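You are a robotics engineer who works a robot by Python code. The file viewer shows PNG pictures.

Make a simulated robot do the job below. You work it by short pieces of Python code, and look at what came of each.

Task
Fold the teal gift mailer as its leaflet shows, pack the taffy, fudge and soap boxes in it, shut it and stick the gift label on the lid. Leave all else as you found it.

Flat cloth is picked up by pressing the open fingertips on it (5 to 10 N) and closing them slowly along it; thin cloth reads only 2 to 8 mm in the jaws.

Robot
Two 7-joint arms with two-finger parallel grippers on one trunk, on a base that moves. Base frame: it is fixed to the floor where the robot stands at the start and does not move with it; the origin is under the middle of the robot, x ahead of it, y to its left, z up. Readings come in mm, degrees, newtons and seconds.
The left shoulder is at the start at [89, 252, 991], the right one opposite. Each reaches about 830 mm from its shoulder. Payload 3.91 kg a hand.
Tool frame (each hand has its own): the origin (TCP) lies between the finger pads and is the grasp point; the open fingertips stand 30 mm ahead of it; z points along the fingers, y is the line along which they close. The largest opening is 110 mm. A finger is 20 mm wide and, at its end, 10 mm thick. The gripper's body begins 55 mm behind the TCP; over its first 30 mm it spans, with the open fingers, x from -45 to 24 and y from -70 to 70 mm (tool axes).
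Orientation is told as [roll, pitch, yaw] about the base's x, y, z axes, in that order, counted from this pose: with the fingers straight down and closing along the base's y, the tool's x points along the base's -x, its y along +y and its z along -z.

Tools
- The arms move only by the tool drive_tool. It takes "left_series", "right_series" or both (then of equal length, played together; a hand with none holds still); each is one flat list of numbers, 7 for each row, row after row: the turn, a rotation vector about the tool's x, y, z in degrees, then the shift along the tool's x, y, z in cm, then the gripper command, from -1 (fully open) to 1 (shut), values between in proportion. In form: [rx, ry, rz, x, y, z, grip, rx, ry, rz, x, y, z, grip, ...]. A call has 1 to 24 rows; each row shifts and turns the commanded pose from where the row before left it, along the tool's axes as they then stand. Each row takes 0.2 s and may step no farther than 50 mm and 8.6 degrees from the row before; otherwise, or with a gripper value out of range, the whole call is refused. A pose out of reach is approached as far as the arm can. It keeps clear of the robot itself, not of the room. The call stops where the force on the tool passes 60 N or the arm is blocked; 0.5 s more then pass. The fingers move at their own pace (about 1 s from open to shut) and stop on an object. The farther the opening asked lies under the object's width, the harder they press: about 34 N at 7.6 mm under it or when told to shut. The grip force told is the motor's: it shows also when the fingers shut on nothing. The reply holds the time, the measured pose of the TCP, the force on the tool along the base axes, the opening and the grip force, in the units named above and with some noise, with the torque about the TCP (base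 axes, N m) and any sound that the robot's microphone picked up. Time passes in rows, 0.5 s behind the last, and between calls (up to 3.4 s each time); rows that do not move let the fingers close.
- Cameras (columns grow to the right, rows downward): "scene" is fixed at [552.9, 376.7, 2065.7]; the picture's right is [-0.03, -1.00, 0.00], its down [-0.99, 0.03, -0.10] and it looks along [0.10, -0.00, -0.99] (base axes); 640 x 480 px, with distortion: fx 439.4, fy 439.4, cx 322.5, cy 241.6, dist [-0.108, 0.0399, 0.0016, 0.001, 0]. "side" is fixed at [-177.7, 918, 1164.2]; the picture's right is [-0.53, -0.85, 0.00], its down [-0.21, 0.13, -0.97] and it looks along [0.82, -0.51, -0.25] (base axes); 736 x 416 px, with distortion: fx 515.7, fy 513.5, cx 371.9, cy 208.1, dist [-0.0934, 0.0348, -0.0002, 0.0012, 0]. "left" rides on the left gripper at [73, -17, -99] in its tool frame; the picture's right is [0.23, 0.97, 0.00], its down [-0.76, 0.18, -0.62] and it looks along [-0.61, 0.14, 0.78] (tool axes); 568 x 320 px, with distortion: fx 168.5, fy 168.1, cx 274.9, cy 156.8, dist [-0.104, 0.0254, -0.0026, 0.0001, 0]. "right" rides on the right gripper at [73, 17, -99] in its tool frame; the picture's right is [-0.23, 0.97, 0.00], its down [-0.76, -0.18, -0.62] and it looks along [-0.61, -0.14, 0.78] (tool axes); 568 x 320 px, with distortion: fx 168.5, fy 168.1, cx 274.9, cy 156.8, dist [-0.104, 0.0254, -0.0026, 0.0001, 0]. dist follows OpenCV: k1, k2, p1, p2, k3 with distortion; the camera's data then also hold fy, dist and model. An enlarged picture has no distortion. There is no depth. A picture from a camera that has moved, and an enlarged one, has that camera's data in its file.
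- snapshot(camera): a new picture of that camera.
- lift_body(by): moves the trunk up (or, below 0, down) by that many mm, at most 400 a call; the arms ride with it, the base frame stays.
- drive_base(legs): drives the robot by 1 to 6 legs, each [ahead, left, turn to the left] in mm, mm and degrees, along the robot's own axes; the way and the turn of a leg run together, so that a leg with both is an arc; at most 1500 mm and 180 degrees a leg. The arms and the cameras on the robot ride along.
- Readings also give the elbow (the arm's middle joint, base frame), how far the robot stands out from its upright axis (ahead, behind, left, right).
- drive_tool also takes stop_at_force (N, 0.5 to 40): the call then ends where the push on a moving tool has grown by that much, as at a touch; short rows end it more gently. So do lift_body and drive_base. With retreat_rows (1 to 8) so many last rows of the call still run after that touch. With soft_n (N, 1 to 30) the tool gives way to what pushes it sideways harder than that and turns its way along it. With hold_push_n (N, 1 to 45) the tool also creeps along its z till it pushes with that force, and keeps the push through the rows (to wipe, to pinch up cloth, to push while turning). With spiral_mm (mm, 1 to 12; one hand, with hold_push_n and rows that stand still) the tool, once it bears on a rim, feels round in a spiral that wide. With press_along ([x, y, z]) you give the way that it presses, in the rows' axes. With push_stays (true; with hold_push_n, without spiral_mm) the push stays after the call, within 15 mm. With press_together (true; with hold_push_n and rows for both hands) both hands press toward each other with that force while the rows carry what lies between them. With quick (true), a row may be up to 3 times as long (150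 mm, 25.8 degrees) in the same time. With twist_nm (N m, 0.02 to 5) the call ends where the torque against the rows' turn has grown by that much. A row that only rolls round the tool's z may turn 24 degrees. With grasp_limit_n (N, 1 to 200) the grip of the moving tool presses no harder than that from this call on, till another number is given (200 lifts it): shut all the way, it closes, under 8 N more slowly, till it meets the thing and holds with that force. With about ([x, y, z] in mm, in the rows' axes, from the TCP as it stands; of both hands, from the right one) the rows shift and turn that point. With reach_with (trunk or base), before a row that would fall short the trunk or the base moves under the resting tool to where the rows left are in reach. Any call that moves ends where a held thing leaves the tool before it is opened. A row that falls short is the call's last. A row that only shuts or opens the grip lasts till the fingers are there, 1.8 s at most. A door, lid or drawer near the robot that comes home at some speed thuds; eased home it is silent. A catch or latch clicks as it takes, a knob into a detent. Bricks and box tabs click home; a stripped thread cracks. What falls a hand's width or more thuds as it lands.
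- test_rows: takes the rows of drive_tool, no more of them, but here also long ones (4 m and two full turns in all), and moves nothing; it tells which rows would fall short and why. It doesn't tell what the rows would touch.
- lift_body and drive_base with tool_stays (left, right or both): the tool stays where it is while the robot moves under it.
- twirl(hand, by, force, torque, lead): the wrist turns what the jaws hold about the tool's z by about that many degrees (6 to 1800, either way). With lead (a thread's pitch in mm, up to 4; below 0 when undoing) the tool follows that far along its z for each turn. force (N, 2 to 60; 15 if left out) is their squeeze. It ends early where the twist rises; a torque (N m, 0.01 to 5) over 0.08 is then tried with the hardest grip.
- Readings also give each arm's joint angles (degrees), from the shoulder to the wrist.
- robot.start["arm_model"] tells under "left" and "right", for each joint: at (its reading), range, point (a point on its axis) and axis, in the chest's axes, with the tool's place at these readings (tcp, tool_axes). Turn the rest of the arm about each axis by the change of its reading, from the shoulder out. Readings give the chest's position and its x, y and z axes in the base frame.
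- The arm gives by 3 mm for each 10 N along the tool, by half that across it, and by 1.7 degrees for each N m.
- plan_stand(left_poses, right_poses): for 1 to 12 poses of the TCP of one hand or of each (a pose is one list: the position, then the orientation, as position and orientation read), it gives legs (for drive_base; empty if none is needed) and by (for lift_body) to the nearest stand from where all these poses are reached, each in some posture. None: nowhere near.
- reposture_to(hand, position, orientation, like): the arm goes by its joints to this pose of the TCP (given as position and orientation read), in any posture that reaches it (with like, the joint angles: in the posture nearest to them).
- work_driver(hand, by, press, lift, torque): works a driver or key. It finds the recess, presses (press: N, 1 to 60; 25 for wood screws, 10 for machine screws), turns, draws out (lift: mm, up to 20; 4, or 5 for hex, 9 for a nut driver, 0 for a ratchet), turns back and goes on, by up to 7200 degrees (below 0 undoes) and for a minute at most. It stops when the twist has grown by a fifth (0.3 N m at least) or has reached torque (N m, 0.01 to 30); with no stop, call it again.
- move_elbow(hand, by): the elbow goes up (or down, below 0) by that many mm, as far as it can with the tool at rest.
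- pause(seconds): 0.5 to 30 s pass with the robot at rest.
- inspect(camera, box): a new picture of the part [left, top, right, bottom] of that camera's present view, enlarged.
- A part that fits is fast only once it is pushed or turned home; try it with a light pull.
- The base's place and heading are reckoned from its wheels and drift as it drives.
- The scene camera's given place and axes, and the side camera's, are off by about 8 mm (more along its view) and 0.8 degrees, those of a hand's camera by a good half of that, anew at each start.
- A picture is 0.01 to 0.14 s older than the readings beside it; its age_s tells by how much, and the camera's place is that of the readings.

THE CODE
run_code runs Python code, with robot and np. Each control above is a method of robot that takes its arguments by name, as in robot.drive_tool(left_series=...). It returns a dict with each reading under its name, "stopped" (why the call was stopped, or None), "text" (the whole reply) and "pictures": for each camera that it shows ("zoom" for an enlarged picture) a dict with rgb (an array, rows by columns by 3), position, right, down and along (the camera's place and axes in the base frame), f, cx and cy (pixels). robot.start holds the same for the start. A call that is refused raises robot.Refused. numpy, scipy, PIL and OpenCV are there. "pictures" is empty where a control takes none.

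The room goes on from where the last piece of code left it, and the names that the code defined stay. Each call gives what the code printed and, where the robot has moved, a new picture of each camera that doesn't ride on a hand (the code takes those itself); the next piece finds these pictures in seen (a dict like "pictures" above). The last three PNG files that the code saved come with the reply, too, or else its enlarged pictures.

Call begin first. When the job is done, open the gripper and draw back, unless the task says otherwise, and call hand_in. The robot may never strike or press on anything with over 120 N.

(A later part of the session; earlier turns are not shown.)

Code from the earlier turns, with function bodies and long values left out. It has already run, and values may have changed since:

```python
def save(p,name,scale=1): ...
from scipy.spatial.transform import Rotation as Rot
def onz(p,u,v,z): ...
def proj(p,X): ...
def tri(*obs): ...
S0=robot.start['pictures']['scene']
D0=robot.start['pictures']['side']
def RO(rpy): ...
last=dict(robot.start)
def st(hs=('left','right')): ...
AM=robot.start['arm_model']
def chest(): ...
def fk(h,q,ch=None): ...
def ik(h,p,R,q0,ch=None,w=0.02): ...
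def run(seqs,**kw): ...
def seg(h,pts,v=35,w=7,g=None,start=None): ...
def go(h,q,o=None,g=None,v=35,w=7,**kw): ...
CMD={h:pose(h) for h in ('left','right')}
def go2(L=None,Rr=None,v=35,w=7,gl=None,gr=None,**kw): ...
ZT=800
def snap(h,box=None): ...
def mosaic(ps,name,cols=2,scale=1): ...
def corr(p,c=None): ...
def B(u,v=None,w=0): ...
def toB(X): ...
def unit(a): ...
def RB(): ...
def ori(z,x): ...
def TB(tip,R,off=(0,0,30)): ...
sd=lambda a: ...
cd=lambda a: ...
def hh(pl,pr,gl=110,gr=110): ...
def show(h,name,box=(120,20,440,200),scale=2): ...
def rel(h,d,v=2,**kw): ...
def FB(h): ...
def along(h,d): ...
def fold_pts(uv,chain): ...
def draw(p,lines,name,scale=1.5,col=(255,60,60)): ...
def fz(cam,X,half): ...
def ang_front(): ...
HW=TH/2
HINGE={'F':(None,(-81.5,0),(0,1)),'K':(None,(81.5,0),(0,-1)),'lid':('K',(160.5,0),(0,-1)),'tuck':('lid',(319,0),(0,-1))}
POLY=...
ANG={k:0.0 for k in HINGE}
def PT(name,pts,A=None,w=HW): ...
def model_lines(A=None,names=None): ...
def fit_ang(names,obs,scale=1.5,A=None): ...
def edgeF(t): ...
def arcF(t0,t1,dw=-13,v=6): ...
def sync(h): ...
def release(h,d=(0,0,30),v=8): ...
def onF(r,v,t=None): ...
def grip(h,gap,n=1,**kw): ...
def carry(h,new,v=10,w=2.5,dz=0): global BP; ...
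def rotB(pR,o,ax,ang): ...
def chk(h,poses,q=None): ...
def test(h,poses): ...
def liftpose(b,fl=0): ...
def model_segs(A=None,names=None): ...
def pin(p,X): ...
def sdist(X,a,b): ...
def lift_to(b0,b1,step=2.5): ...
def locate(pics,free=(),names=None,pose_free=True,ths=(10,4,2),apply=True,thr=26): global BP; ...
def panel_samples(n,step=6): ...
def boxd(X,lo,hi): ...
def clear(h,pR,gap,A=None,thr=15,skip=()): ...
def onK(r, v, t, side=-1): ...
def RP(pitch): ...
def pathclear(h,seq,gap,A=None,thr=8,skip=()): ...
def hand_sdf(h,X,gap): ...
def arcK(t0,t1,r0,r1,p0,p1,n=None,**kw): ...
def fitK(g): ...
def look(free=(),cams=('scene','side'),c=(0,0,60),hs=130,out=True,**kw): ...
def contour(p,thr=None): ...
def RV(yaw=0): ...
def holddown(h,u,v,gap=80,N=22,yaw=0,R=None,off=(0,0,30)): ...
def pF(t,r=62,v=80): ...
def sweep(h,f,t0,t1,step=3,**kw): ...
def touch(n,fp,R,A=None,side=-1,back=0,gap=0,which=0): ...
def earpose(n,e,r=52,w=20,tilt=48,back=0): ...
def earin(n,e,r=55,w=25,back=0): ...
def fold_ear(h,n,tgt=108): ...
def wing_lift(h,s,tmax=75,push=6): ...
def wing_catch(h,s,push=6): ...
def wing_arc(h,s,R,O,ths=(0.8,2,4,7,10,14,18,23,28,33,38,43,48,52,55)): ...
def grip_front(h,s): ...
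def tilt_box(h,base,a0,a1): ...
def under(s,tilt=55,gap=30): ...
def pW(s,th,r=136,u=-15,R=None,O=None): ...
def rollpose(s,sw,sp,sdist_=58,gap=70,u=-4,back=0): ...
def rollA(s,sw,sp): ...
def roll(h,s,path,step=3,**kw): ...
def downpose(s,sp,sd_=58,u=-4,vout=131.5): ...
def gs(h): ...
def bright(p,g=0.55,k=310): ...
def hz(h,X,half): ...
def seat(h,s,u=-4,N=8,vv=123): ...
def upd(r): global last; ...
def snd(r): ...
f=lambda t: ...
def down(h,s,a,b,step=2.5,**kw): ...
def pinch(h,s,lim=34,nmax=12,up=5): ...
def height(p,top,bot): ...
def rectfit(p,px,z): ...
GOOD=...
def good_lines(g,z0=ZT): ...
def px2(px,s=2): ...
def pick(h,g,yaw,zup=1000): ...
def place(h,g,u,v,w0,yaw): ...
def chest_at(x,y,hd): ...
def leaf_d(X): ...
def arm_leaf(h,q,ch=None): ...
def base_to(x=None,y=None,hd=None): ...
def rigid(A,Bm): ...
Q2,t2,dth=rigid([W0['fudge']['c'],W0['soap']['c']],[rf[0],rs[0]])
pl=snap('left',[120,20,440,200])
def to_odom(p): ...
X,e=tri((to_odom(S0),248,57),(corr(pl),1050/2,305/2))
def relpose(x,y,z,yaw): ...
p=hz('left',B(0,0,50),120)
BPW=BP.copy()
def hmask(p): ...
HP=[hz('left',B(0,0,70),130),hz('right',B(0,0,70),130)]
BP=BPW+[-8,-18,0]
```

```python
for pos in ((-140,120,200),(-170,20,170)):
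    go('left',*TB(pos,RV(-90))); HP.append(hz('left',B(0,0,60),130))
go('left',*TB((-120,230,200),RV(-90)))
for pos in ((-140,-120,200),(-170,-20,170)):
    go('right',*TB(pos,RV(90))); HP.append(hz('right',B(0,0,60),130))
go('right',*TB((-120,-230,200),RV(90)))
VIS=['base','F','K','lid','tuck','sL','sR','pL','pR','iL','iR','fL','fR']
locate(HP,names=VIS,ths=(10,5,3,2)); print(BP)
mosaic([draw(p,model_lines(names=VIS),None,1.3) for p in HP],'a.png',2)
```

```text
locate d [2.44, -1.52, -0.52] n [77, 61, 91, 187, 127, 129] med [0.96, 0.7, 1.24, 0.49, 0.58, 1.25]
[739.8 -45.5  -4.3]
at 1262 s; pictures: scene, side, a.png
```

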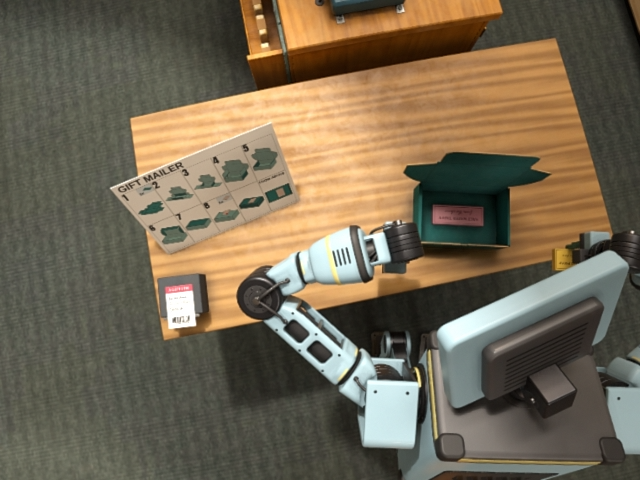

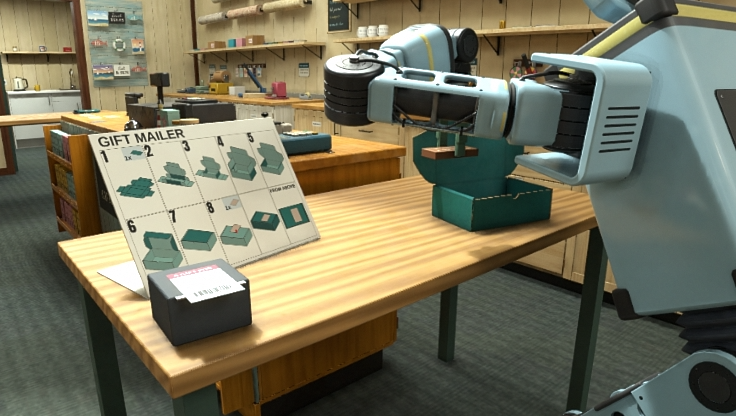

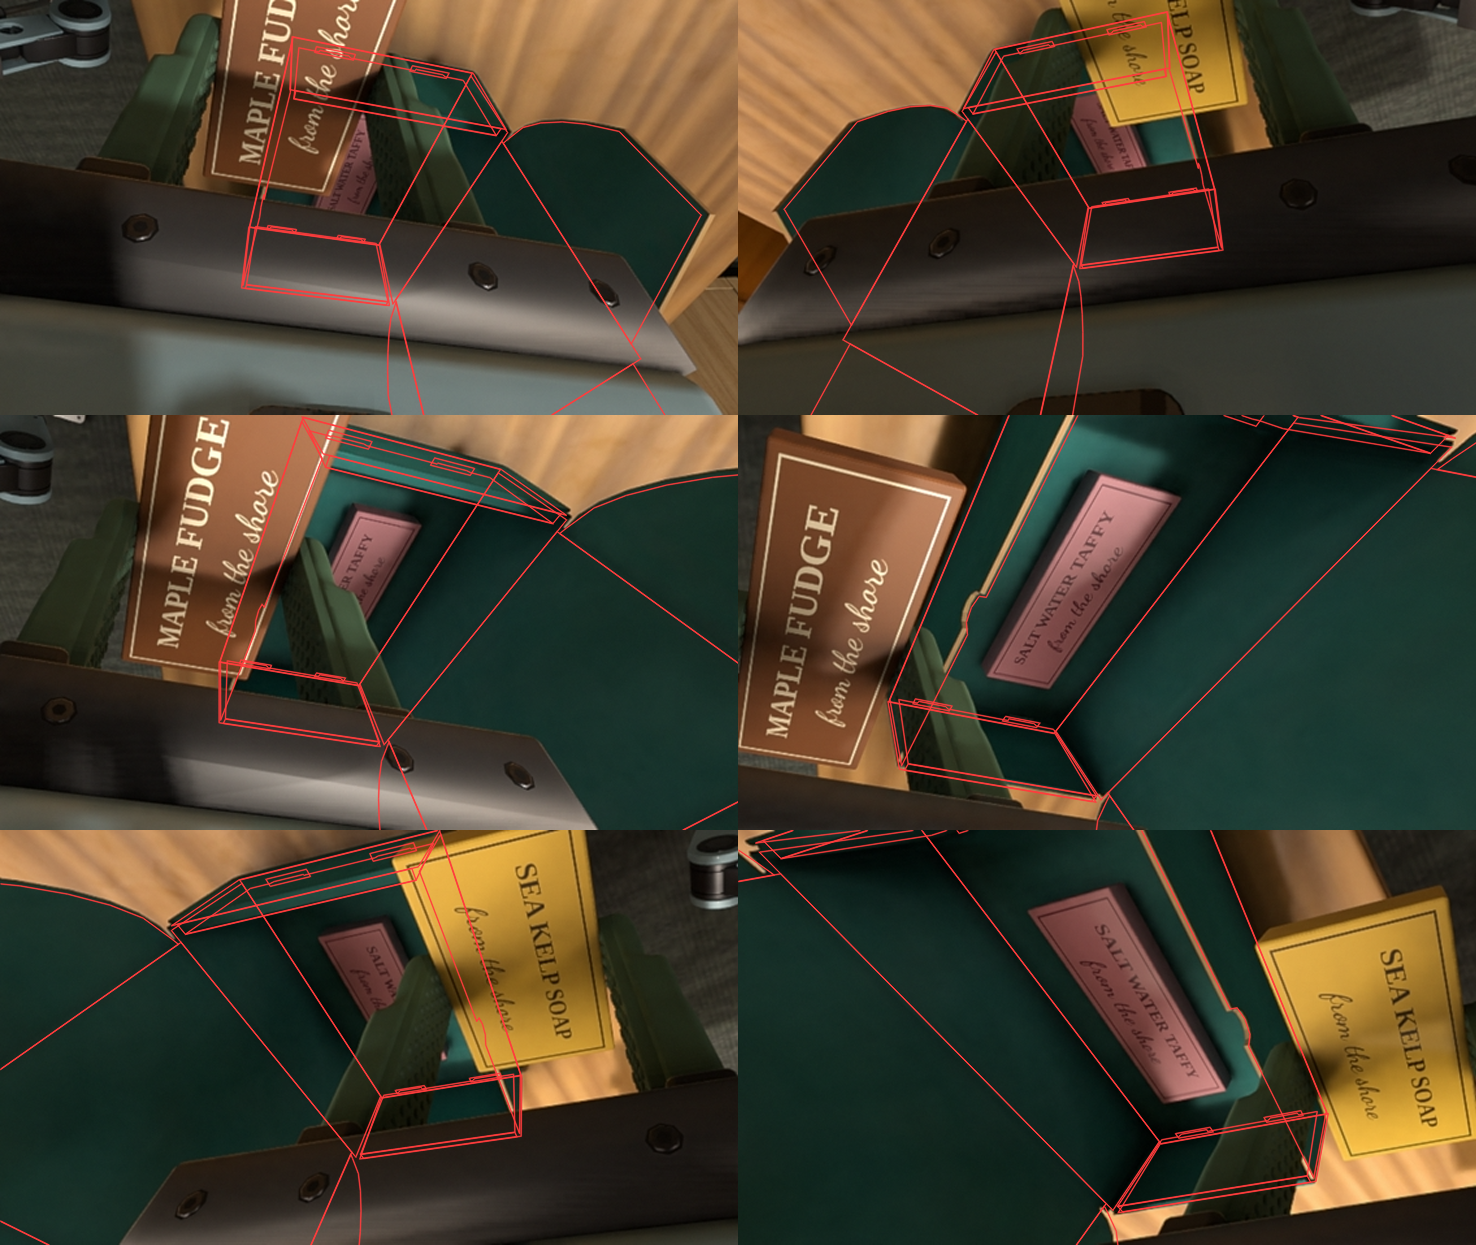

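```python
import inspect as _ins
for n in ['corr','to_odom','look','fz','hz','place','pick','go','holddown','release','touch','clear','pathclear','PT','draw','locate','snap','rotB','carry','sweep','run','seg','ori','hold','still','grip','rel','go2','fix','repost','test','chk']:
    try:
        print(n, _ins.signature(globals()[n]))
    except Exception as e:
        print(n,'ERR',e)
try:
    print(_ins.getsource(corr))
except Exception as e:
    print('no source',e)
print(BP,BPW,ANG,GOOD)
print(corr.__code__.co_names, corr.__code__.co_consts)
print(POLY.keys()); print(HINGE)
st()
```

```text
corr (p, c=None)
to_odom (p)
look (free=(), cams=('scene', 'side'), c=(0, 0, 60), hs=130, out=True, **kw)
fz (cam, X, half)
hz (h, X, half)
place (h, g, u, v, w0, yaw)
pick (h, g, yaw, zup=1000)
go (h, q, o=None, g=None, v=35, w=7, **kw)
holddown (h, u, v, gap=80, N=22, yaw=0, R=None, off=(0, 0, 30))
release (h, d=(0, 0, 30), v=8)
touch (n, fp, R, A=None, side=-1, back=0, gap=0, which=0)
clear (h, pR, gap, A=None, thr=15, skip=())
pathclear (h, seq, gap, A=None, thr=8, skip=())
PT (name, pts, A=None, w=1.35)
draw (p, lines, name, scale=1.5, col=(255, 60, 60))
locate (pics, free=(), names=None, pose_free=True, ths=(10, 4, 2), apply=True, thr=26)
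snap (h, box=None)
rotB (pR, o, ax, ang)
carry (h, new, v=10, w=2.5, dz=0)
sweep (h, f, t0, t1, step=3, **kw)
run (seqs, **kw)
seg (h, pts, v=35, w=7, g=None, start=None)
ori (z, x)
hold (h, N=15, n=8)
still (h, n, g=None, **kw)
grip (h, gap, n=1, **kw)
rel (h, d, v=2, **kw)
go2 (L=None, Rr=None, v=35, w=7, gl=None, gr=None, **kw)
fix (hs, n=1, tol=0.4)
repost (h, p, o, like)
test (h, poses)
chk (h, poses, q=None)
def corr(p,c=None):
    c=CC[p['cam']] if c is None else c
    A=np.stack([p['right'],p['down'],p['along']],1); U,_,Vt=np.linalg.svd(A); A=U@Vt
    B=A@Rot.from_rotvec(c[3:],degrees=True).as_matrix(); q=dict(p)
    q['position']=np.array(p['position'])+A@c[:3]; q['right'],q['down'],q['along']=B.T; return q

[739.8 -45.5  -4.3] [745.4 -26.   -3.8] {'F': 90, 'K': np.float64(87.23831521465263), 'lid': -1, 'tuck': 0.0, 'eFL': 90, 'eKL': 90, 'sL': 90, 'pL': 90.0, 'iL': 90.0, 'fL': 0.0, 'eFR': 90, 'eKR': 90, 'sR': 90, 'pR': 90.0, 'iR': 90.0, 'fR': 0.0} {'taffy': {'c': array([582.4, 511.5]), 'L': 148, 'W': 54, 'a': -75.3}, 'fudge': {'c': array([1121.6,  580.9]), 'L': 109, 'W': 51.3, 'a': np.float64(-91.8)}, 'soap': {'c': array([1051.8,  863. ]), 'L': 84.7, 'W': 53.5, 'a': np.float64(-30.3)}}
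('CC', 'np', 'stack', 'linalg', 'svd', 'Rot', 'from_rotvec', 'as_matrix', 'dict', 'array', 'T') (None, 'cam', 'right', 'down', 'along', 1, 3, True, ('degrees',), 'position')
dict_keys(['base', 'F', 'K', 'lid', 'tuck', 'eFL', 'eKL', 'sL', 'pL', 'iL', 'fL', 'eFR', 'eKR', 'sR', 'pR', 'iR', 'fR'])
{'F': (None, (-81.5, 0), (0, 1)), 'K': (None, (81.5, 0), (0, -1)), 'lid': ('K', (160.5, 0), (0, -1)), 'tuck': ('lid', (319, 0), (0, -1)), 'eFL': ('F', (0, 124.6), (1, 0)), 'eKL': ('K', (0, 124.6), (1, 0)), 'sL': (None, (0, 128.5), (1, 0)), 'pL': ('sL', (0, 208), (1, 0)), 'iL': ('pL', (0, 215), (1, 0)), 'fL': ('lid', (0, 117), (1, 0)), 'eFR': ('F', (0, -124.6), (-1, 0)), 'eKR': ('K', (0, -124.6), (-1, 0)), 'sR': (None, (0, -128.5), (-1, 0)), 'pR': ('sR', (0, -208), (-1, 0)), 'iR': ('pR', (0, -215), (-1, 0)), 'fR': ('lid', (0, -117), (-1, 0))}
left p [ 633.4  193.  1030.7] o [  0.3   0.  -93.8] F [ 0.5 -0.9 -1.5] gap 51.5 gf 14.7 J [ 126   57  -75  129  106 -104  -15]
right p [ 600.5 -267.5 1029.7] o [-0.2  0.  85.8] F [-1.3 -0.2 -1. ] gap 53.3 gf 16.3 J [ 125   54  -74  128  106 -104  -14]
at 1262 s; pictures: none, as the robot has not moved
```

```python
corr_world=corr
def setreg(BPo,BPw):
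    global Q2,t2
    a=np.radians(BPo[2]-BPw[2]); Q2=np.array([[np.cos(a),-np.sin(a)],[np.sin(a),np.cos(a)]]); t2=np.array(BPo[:2])-Q2@np.array(BPw[:2])
def corr(p,c=None):
    q=corr_world(p,c)
    if p['cam'] in('scene','side'):
        M=np.eye(3); M[:2,:2]=Q2
        q['position']=M@q['position']+np.r_[t2,0]
        for k in('right','down','along'): q[k]=M@q[k]
    return q
def fz(cam,X,half):
    p0=dict({'scene':S0,'side':D0}[cam]); p0['cam']=cam; u,v=proj(corr(p0),X)[0]; H,W=p0['rgb'].shape[:2]; hw=half; hh_=half*H/W
    u=np.clip(u,hw,W-hw); v=np.clip(v,hh_,H-hh_)
    return snap(cam,[int(u-hw),int(v-hh_),int(u+hw),int(v+hh_)])
setreg(BP,BPW); print(Q2,t2)
ps=look(free=('K','lid'),apply=False)
```

```text
[[ 1.  0.]
 [-0.  1.]] [ -5.3 -12.8]
locate d [2.25, -2.1, 0.14, 0.72, -0.12] n [267, 368] med [0.62, 0.82]
[739.8 -45.5  -4.3] {'K': np.float64(87.2), 'lid': -1}
at 1262 s; pictures: a.png, b.png
```

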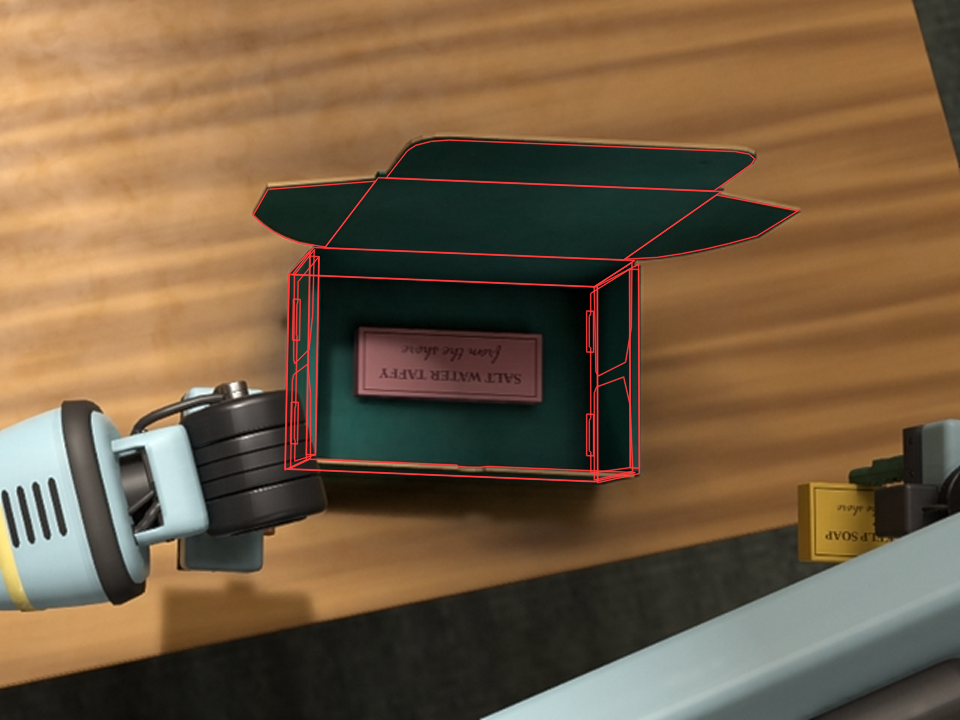

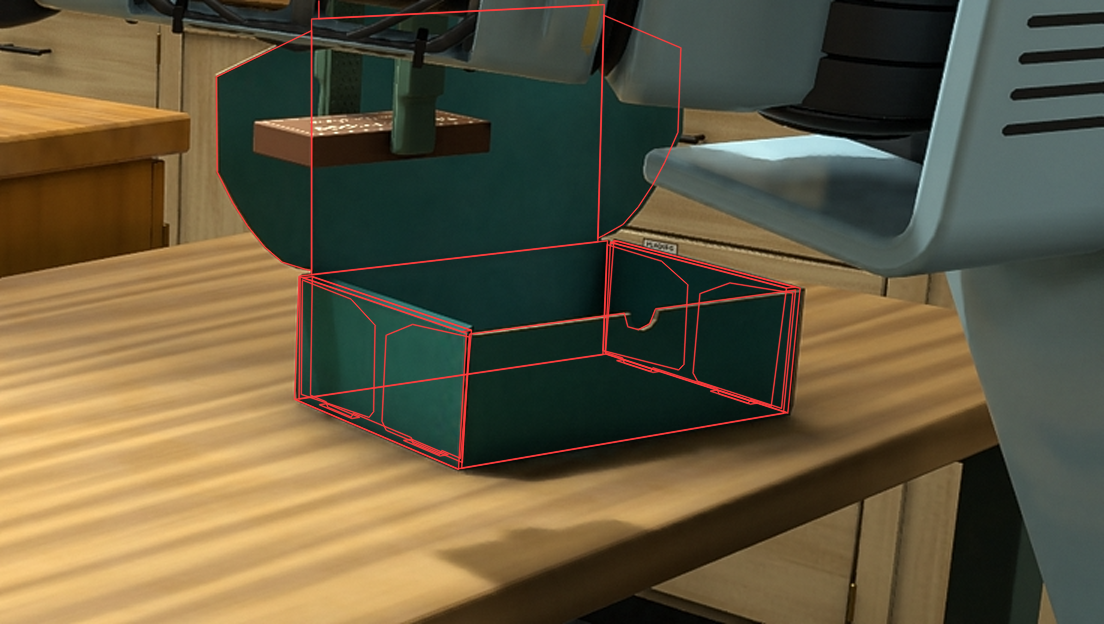

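```python
BPW=BPW+np.array([2.25,-2.1,0.14]); setreg(BP,BPW); ANG['K']=87.9; ANG['lid']=-1.1
p=ps[0]; q=corr(p)
for px in [(357,327),(542,336),(541,404),(355,395)]:
    u,v=px2([px],1.5)[0]; print(np.round(toB(onz(q,u,v,ZT+19.2)),1))
R=RV(-90)
s=seg('left',[TB((-60,60,170),R),TB((-17,0,135),R),TB((8,0,100),R),TB((8,0,24),R)],v=25)
print(pathclear('left',s,51.5,thr=8))
print(min(hh(x[:2],CMD['right'],52,54) for x in s))
chk('left',s[::4])
```

```text
[33.2 77.  19.2]
[ 31.6 -74.4  19.2]
[-24.6 -73.6  19.2]
[-23.1  78.   19.2]
[]
107.96134830841538
left [ 639.  172. 1026.] [ 126.   53.  -76.  127.  105. -103.  -13.] 0.0 elbow [ 562.  460. 1140.]
left [ 665.   84. 1011.] [ 125.   37.  -79.  117.  101. -100.   -8.] 0.0 elbow [ 617.  383. 1141.]
left [694.   3. 991.] [124.  23. -83. 104.  96. -98.  -8.] 0.0 elbow [ 647.  305. 1136.]
left [735. -45. 948.] [121.  14. -86.  89.  91. -94. -14.] 0.0 elbow [ 656.  252. 1115.]
left [748. -46. 873.] [114.  13. -91.  86.  85. -88. -16.] 0.0 elbow [ 655.  248. 1077.]
at 1262 s; pictures: none, as the robot has not moved
```

```python
go('left',*TB((-60,60,170),R),v=25)
place('left',GOOD['fudge'],5,1,23.5,-90)
go('left',*TB((-120,230,200),R))
st()
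a=fz('scene',B(0,0,60),90); save(bright(a),'a.png',1.5)
```

```text
NOTE {'stopped in row 10 (left hand)': "the force on the tool changed by as much as was asked; the commanded pose now lies on the row's line, as far along as the tool got"}
STOPPED: stopped in row 10 (left hand): the force on the tool changed by as much as was asked; the commanded pose now lies on the row's line, as far along as the tool got
F [-0.9 -0.1  1. ] gap 51.5 gf 16.0 tip [ 4.3  3.5 24.4]
left p [ 635.7  190.1 1029.1] o [ -0.1  -0.3 -94.2] F [0.1 0.9 0.8] gap 65.9 gf 0.1 J [ 123   56  -73  128  105 -104  -16]
right p [ 600.1 -266.9 1027.2] o [-0.2  0.1 85.8] F [-0.8  0.3 -0.4] gap 53.3 gf 16.6 J [ 124   54  -75  128  105 -103  -14]
at 1276 s; pictures: scene, side, a.png
```

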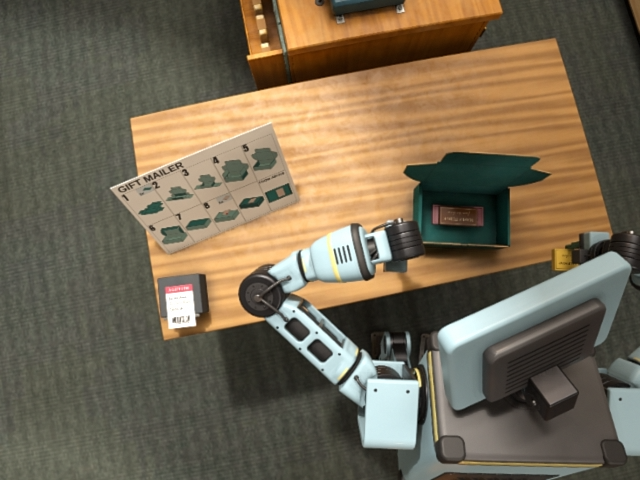

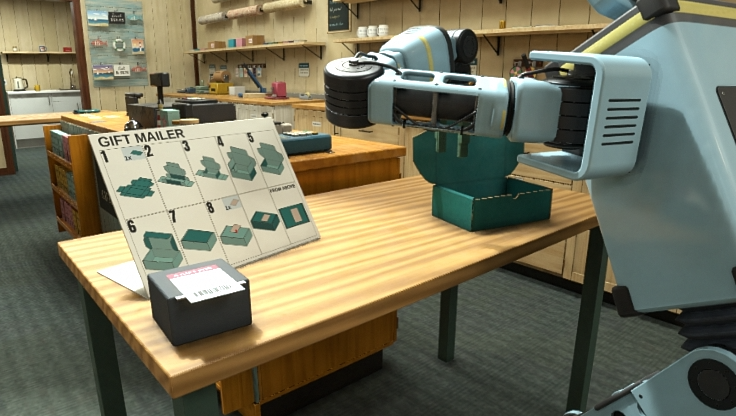

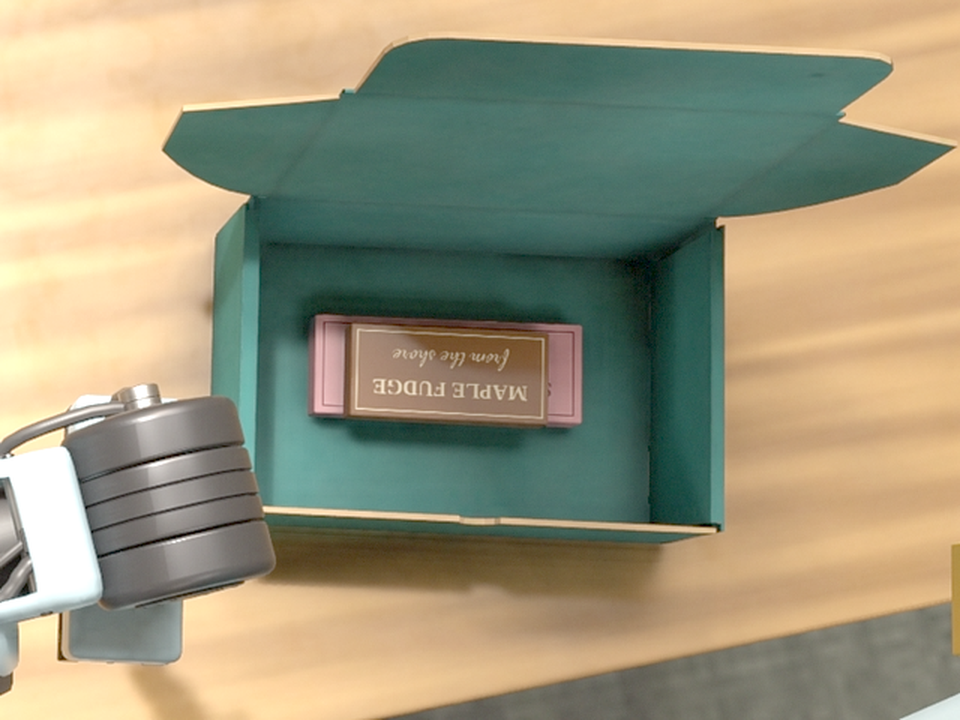

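```python
p=a; q=corr(p)
for px in [(351,323),(549,329),(548,427),(349,417)]:
    u,v=px2([px],1.5)[0]; print(np.round(toB(onz(q,u,v,ZT+35.7)),1))
R=RV(90)
s=seg('right',[TB((-60,-60,170),R),TB((-20,0,135),R),TB((4,0,100),R),TB((4,0,38),R)],v=25)
print(pathclear('right',s,53.3,thr=8)); print(min(hh(CMD['left'],x[:2],66,54) for x in s))
go('right',*TB((-60,-60,170),R),v=25)
place('right',GOOD['soap'],4,2,37.5,90)
go('right',*TB((-120,-230,200),R))
st()
a=fz('scene',B(0,0,60),90); save(bright(a),'a.png',1.5)
```

```text
[26.  59.9 35.7]
[ 26.9 -50.2  35.7]
[-28.2 -49.7  35.7]
[-26.8  60.4  35.7]
[]
106.79872407968901
NOTE {'stopped in row 5 (right hand)': "the force on the tool changed by as much as was asked; the commanded pose now lies on the row's line, as far along as the tool got"}
STOPPED: stopped in row 5 (right hand): the force on the tool changed by as much as was asked; the commanded pose now lies on the row's line, as far along as the tool got
F [-0.4 -1.   0.7] gap 53.3 gf 16.6 tip [ 3.7  0.4 44.9]
left p [ 636.1  190.3 1029.1] o [ -0.2  -0.2 -94.1] F [-0.3 -0.5  0.3] gap 65.9 gf 0.1 J [ 123   56  -73  128  105 -105  -16]
right p [ 603.4 -263.4 1028.9] o [-0.2 -0.4 86.1] F [-0.7 -0.1  0.2] gap 67.6 gf 0.1 J [ 124   53  -73  127  105 -104  -14]
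at 1289 s; pictures: scene, side, a.png
```

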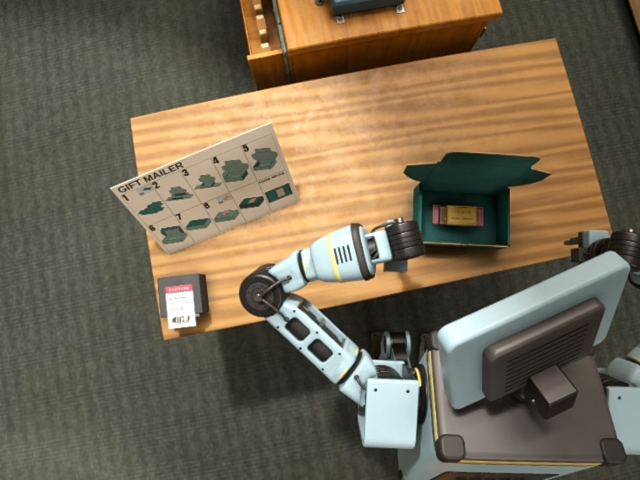

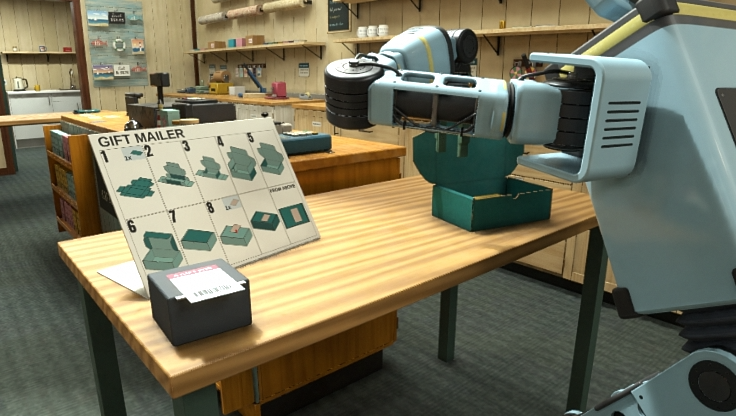

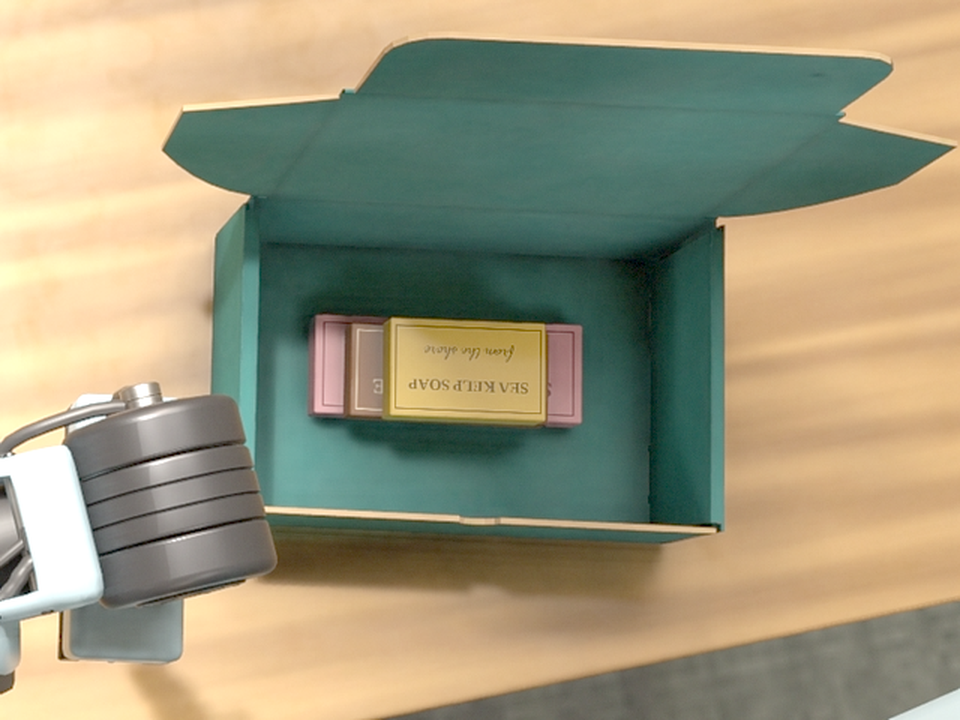

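```python
L=hz('left',B(0,0,50),90); Rr=hz('right',B(0,0,50),90)
def boxlines(u,v,Lg,W,w0,w1):
    c=[(u+a*W/2,v+b*Lg/2) for a,b in[(1,1),(1,-1),(-1,-1),(-1,1),(1,1)]]
    return [[(x,y,w1) for x,y in c],[(x,y,w0) for x,y in c]]
save(bright(snap('left')),'a.png',1.6); save(bright(snap('right')),'b.png',1.6)
```

```text
at 1289 s; pictures: a.png, b.png
```

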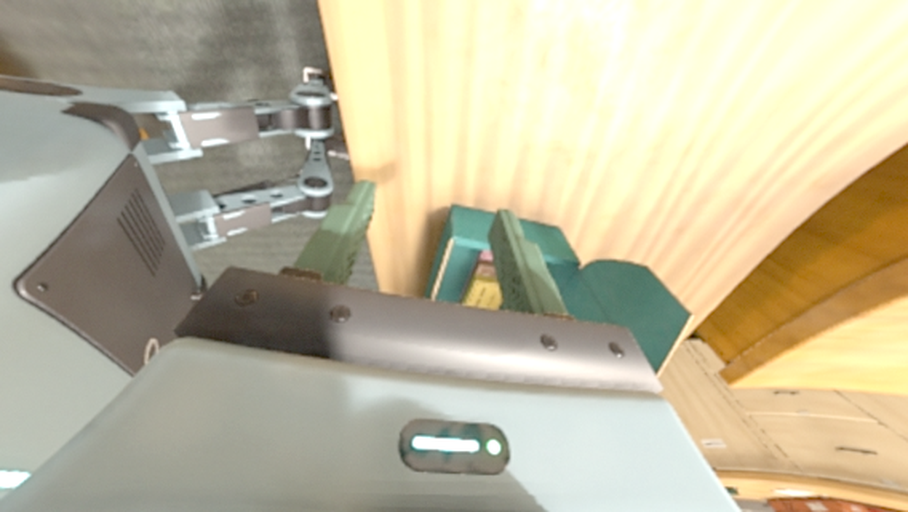

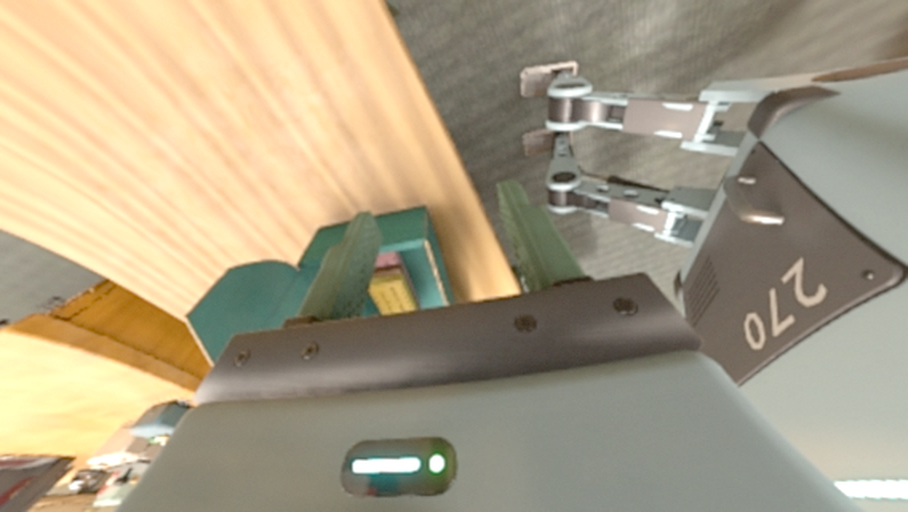

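```python
R=RV(-40); s=seg('left',[TB((-70,70,150),R)],g=-1); print(pathclear('left',s,110,thr=10), min(hh(x[:2],CMD['right'],110,68) for x in s))
run({'left':s})
L=hz('left',B(0,0,40),80); save(bright(L),'a.png',1.8)
print(L['rgb'].shape)
```

```text
[] 160.50779957170226
(319, 568, 3)
at 1291 s; pictures: scene, side, a.png
```

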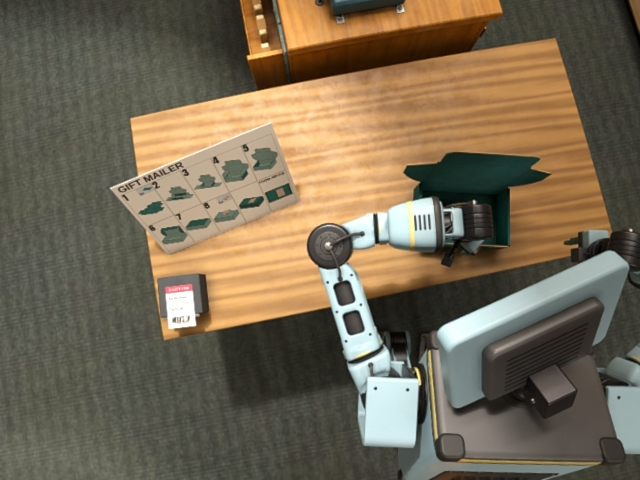

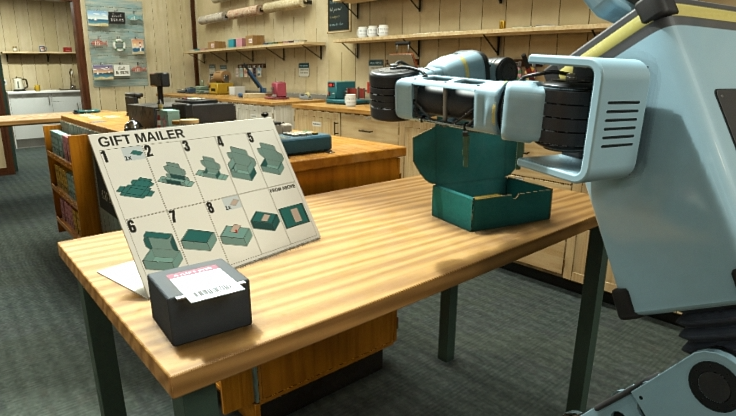

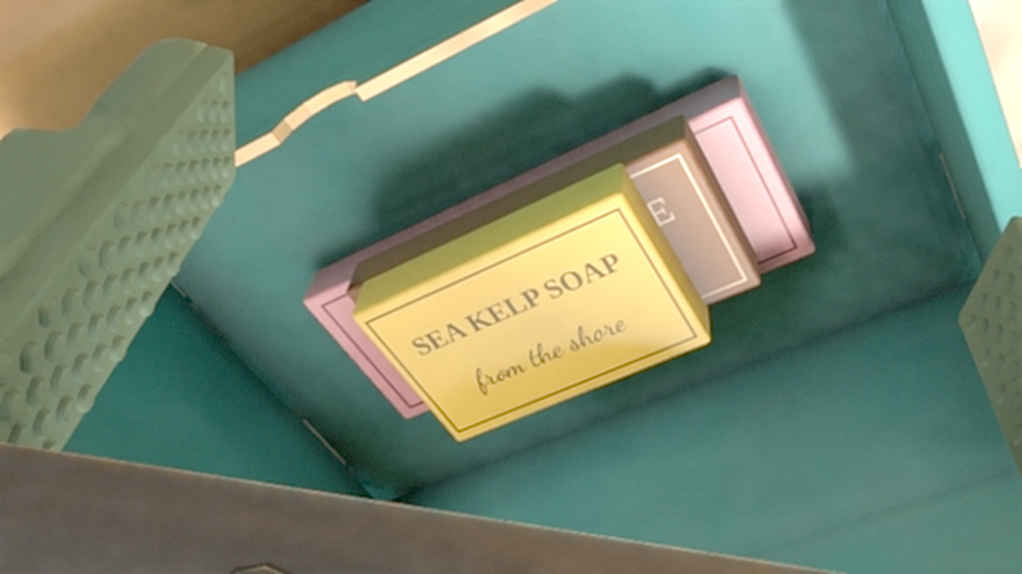

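```python
qa,ql=corr(a),corr(L)
for pa,pl in zip([(547,424),(391,419),(393,318),(547,323)],[(353,313),(622,192),(711,341),(459,441)]):
    X,e=tri((qa,*px2([pa],1.5)[0]),(ql,*px2([pl],1.8)[0])); print(np.round(toB(X),1),e)
print(last['chest position'] if 'chest position' in last else [k for k in last])
print(AM['left']['range'],AM['right']['range'])
```

```text
[-28.7 -37.2  62.3] [3.2, 3.2]
[-33.1  48.9  74.8] [0.6, 0.6]
[24.3 45.2 62.5] [1.0, 1.0]
[ 26.3 -38.9  59.3] [1.9, 1.9]
[285.2, -18.2, 1118.3]
[[-66.0, 170.0], [-23.0, 147.0], [-147.0, 147.0], [2.0, 144.0], [-164.0, 164.0], [-115.0, 115.0], [-172.0, 172.0]] [[-66.0, 170.0], [-23.0, 147.0], [-147.0, 147.0], [2.0, 144.0], [-164.0, 164.0], [-115.0, 115.0], [-172.0, 172.0]]
at 1291 s; pictures: none, as the robot has not moved
```

```python
def panelpose(n,fp,hd,xs=1,A=None,dn=0):
    """fingertips' middle at flat point fp of panel n; hand lies toward flat direction hd; tool x = xs * (hd turned +90 in flat)"""
    hd=unit(hd); xd=xs*np.array([-hd[1],hd[0]]); fp=np.array(fp,float)
    X=PT(n,[(*fp,HW+dn),(*(fp+hd),HW+dn),(*(fp+xd),HW+dn)],A)
    return TB(X[0],ori(-(X[1]-X[0]),X[2]-X[0]))
def flappose(h,phi,lid,psi=35,s=108,d=48,cam=1,back=0,K=None,dn=0):
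    sg=1 if h=='left' else -1; n='fL' if sg>0 else 'fR'; A={n:phi,'lid':lid}
    if K is not None: A['K']=K
    hd=np.array([cd(psi),sg*sd(psi)])
    return panelpose(n,np.array([160.5+s,sg*(117+d)])+back*hd,hd,sg*cam,A,dn)
def tuckpose(th,tilt=0,d=42,v=-79,back=0,cam=1,dn=0):
    hd=np.array([sd(tilt),-cd(tilt)])
    return panelpose('tuck',np.array([319+d,v])+back*hd,hd,cam,{'tuck':th},dn)
q0=np.array(last['left_joint angles'])
for cam in(1,-1):
    print('cam',cam)
    q=np.array([120,55,-75,120,100,-90,-15 if cam>0 else 160.])
    for phi,lid in[(0,-1),(30,-1),(60,-1),(92,-1),(92,15),(92,30),(92,45),(92,52)]:
        P=flappose('left',phi,lid,cam=cam); q,e=ik('left',*P,q)
        print(phi,lid,np.round(P[0]),np.round(q),round(e,1),'el',np.round(fk('left',q)[2][3]),clear('left',P,4,{'fL':phi,'fR':phi,'lid':lid,'tuck':60},thr=14,skip=[('fing','fL')]))
print('tuck')
for tilt in (0,20):
  q=np.array(last['right_joint angles'])
  for th in(0,30,60,95):
    P=tuckpose(th,tilt); q,e=ik('right',*P,q)
    print(th,np.round(P[0]),np.round(q),round(e,1),'el',np.round(fk('right',q)[2][3]),clear('right',P,4,{'tuck':th},thr=14,skip=[('fing','tuck')]))
```

```text
cam 1
0 -1 [ 845.  129. 1013.] [113.  39. -68.  76. 110. -87. -51.] 0.0 el [ 611.  399. 1088.] []
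30 -1 [ 812.  123. 1014.] [111.  49. -68. 101.  95. -74.  -8.] 0.0 el [ 579.  445. 1087.] []
60 -1 [ 786.  101. 1016.] [113.  47. -70. 115.  74. -79.  38.] 0.0 el [ 588.  434. 1091.] []
92 -1 [ 775.   67. 1016.] [116.  33. -74. 115.  62. -99.  78.] 0.0 el [ 628.  366. 1102.] ['body-tuck:11']
92 15 [740.  70. 995.] [ 112.   36.  -80.  132.   41. -101.   89.] 0.0 el [ 620.  381. 1079.] ['body-tuck:11']
92 30 [713.  72. 967.] [ 107.   36.  -91.  140.   15. -105.   97.] 0.0 el [ 616.  381. 1049.] ['body-tuck:11']
92 45 [695.  73. 933.] [ 103.   34. -107.  140.  -14. -110.  102.] 0.0 el [ 612.  371. 1016.] ['body-tuck:11']
92 52 [690.  73. 916.] [ 100.   32. -114.  137.  -27. -111.  104.] 0.0 el [ 610.  364. 1001.] ['body-tuck:11']
cam -1
0 -1 [ 845.  129. 1013.] [113.  40. -68.  76. 111. -87. 129.] 0.0 el [ 611.  400. 1089.] []
30 -1 [ 812.  123. 1014.] [117.  50. -76. 101.  99. -70. 171.] 0.0 el [ 576.  449. 1107.] []
60 -1 [ 786.  101. 1016.] [ 168.   33. -146.  105.  143.  -31.  171.] 48.1 el [ 544.  384. 1308.] []
92 -1 [ 775.   67. 1016.] [ 164.   31. -146.  106.  163.  -19.  171.] 129.0 el [ 559.  372. 1298.] ['body-tuck:11']
92 15 [740.  70. 995.] [ 148.   41. -146.  140.  163.   64.  141.] 115.5 el [ 580.  418. 1211.] ['body-tuck:11']
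92 30 [713.  72. 967.] [ 55.  13. -41. 140. 163. 104.  38.] 0.1 el [488. 276. 821.] ['body-tuck:11']
92 45 [695.  73. 933.] [ 44.  23. -51. 140. 143.  84.  52.] 0.0 el [430. 332. 809.] ['body-tuck:11']
92 52 [690.  73. 916.] [ 40.  26. -55. 137. 132.  76.  60.] 0.0 el [410. 351. 809.] ['body-tuck:11']
tuck
0 [ 827. -161. 1080.] [ 122.   41. -100.   77.    9.   54.  -96.] 0.0 el [ 538. -486. 1118.] []
30 [ 806. -160. 1076.] [ 117.   44.  -93.   84.    2.   51. -122.] 0.0 el [ 524. -502. 1099.] []
60 [ 790. -159. 1062.] [ 111.   46.  -85.   88.   -4.   48. -149.] 0.0 el [ 513. -510. 1074.] ['body-fR:10']
95 [ 783. -158. 1037.] [  92.   44.  -61.   89.  -27.   51. -171.] 0.0 el [ 502. -499. 1002.] ['body-fR:6']
0 [ 828. -160. 1091.] [ 140.   36. -117.   76.    2.   56.  -84.] 0.0 el [ 540. -466. 1195.] []
30 [ 801. -158. 1085.] [ 137.   46. -110.   94.   -8.   37. -106.] 0.0 el [ 507. -509. 1177.] []
60 [ 781. -156. 1067.] [ 124.   53.  -98.  106.  -16.   22. -133.] 0.0 el [ 485. -536. 1125.] []
95 [ 773. -155. 1037.] [  94.   53.  -70.  109.  -25.   18. -171.] 0.0 el [ 466. -536. 1021.] []
at 1291 s; pictures: none, as the robot has not moved
```

```python
c0,C0=chest()
for dx,dz in[(0,0),(-70,0),(-70,-60),(-100,0)]:
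    ch=(c0+[dx,0,dz],C0); print('shift',dx,dz)
    for h in('left','right'):
        q=np.array([120,55,-75,120,100,-90,-15.])
        for phi,lid in[(0,-1),(45,-1),(92,-1),(92,25),(92,48)]:
            P=flappose(h,phi,lid); q,e=ik(h,*P,q,ch)
            if (phi,lid) in[(0,-1),(92,48)]: print(' ',h,phi,lid,np.round(q),round(e,1),'el',np.round(fk(h,q,ch)[2][3]))
    q=np.array([122,41,-100,77,9,54,84.])
    for th in(0,45,95):
        P=tuckpose(th,15,cam=-1); q,e=ik('right',*P,q,ch)
        print('  tuck',th,np.round(q),round(e,1),'el',np.round(fk('right',q,ch)[2][3]),clear('right',P,4,{'tuck':th},thr=14,skip=[('fing','tuck')]))
print({k:v for k,v in last.items() if 'stand' in k or 'out' in k})
```

```text
shift 0 0
  left 0 -1 [113.  39. -68.  76. 110. -87. -51.] 0.0 el [ 611.  399. 1088.]
  left 92 48 [  99.   34. -108.  139.  -21. -110.  100.] 0.0 el [605. 372. 999.]
  right 0 -1 [113.  37. -68.  75. 110. -87. -50.] 0.0 el [ 549. -472. 1088.]
  right 92 48 [ 101.   30. -109.  138.  -19. -111.  102.] 0.0 el [ 554. -436. 1004.]
  tuck 0 [ 134.   38. -109.   77.   -0.   55.   95.] 0.0 el [ 539. -476. 1168.] []
  tuck 45 [124.  50. -96.  97. -13.  34.  59.] 0.0 el [ 499. -524. 1126.] []
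  tuck 95 [ 94.  52. -70. 104. -21.  26.   6.] 0.0 el [ 474. -531. 1022.] []
shift -70 0
  left 0 -1 [117.  26. -68.  47. 108. -93. -66.] 0.0 el [ 573.  328. 1106.]
  left 92 48 [ 94.  38. -95. 129. -19. -94.  95.] 0.0 el [520. 390. 986.]
  right 0 -1 [117.  23. -69.  46. 108. -92. -64.] 0.0 el [ 521. -400. 1107.]
  right 92 48 [ 97.  32. -98. 127. -17. -97.  97.] 0.0 el [ 473. -444.  991.]
  tuck 0 [ 129.   24. -108.   48.    1.   69.   95.] 0.0 el [ 515. -407. 1152.] []
  tuck 45 [123.  40. -95.  77. -11.  43.  56.] 0.0 el [ 472. -481. 1122.] []
  tuck 95 [ 99.  42. -72.  86. -19.  35.   3.] 0.0 el [ 447. -494. 1026.] []
shift -70 -60
  left 0 -1 [123.  23. -68.  41. 109. -98. -65.] 0.0 el [ 575.  313. 1081.]
  left 92 48 [105.  38. -95. 134.  -8. -98.  95.] 0.0 el [538. 390. 976.]
  right 0 -1 [123.  20. -68.  41. 108. -97. -63.] 0.0 el [ 524. -386. 1082.]
  right 92 48 [ 108.   32.  -98.  131.   -7. -100.   97.] 0.0 el [ 490. -445.  985.]
  tuck 0 [ 134.   23. -107.   45.    1.   72.  100.] 0.0 el [ 513. -398. 1120.] []
  tuck 45 [129.  39. -96.  76. -11.  45.  62.] 0.0 el [ 471. -478. 1095.] []
  tuck 95 [107.  43. -73.  87. -20.  34.  11.] 0.0 el [ 452. -498. 1000.] []
shift -100 0
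  left 0 -1 [121.  14. -69.  19. 106. -97. -79.] 0.2 el [ 555.  257. 1131.]
  left 92 48 [ 92.  38. -91. 124. -18. -88.  93.] 0.0 el [488. 391. 981.]
  right 0 -1 [122.  10. -69.  17. 106. -96. -78.] 0.3 el [ 511. -326. 1133.]
  right 92 48 [ 95.  32. -94. 121. -17. -91.  95.] 0.0 el [ 442. -442.  985.]
  tuck 0 [ 125.   13. -107.   24.    2.   81.   95.] 0.1 el [ 508. -343. 1134.] []
  tuck 45 [122.  34. -95.  67. -10.  48.  55.] 0.0 el [ 460. -456. 1121.] []
  tuck 95 [101.  38. -73.  77. -18.  39.   2.] 0.0 el [ 436. -473. 1030.] []
{'stands out': [491.0, 301.0, 443.0, 570.0], "left joints allow a turn about the tool's z of": [210.0, -130.0], "right joints allow a turn about the tool's z of": [190.0, -160.0], 'left hand out of reach, approached as far as the arm can': 'row 4 (row 4: joint 1, 6 at its end (1 is at the shoulder); short by 4.0 mm and 5.0 degrees)'}
at 1291 s; pictures: none, as the robot has not moved
```

```python
go('left',*TB((-100,200,190),RV(-50)))
r=upd(robot.drive_base(legs=[[-50.,0.,0.]])); sync('left'); sync('right'); print(r['stopped'],last['robot x, y, heading'])
Lp=TB((-60,190,170),RV(-35)); Rp=TB((-60,-190,170),RV(35))
print(clear('left',Lp,110),clear('right',Rp,110))
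go2([Lp],[Rp],gl=-1,gr=-1); st()
L=snap('left'); Rr=snap('right')
x=locate([L,Rr],free=('K','lid'),apply=False)
draw(bright(L),model_lines(names=VIS),'a.png',2); draw(bright(Rr),model_lines(names=VIS),'b.png',2)
```

```text
None [185.0, -13.6, -4.6]
[] []
left p [696.  149.8 999.9] o [  0.   -0.4 -39.4] F [ 0.5 -0.6 -0.2] gap 110.0 gf 0.0 J [ 124   43  -81  105   96 -101   28]
right p [ 667.3 -230.8 1000.2] o [ 0.  -0.2 30.6] F [ 0.   0.5 -0.4] gap 109.7 gf 0.1 J [ 124   40  -80  104   96 -102   30]
locate d [-4.65, 3.21, 0.52, -5.87, 8.21] n [73, 57] med [0.96, 0.83]
at 1296 s; pictures: scene, side, a.png, b.png
```

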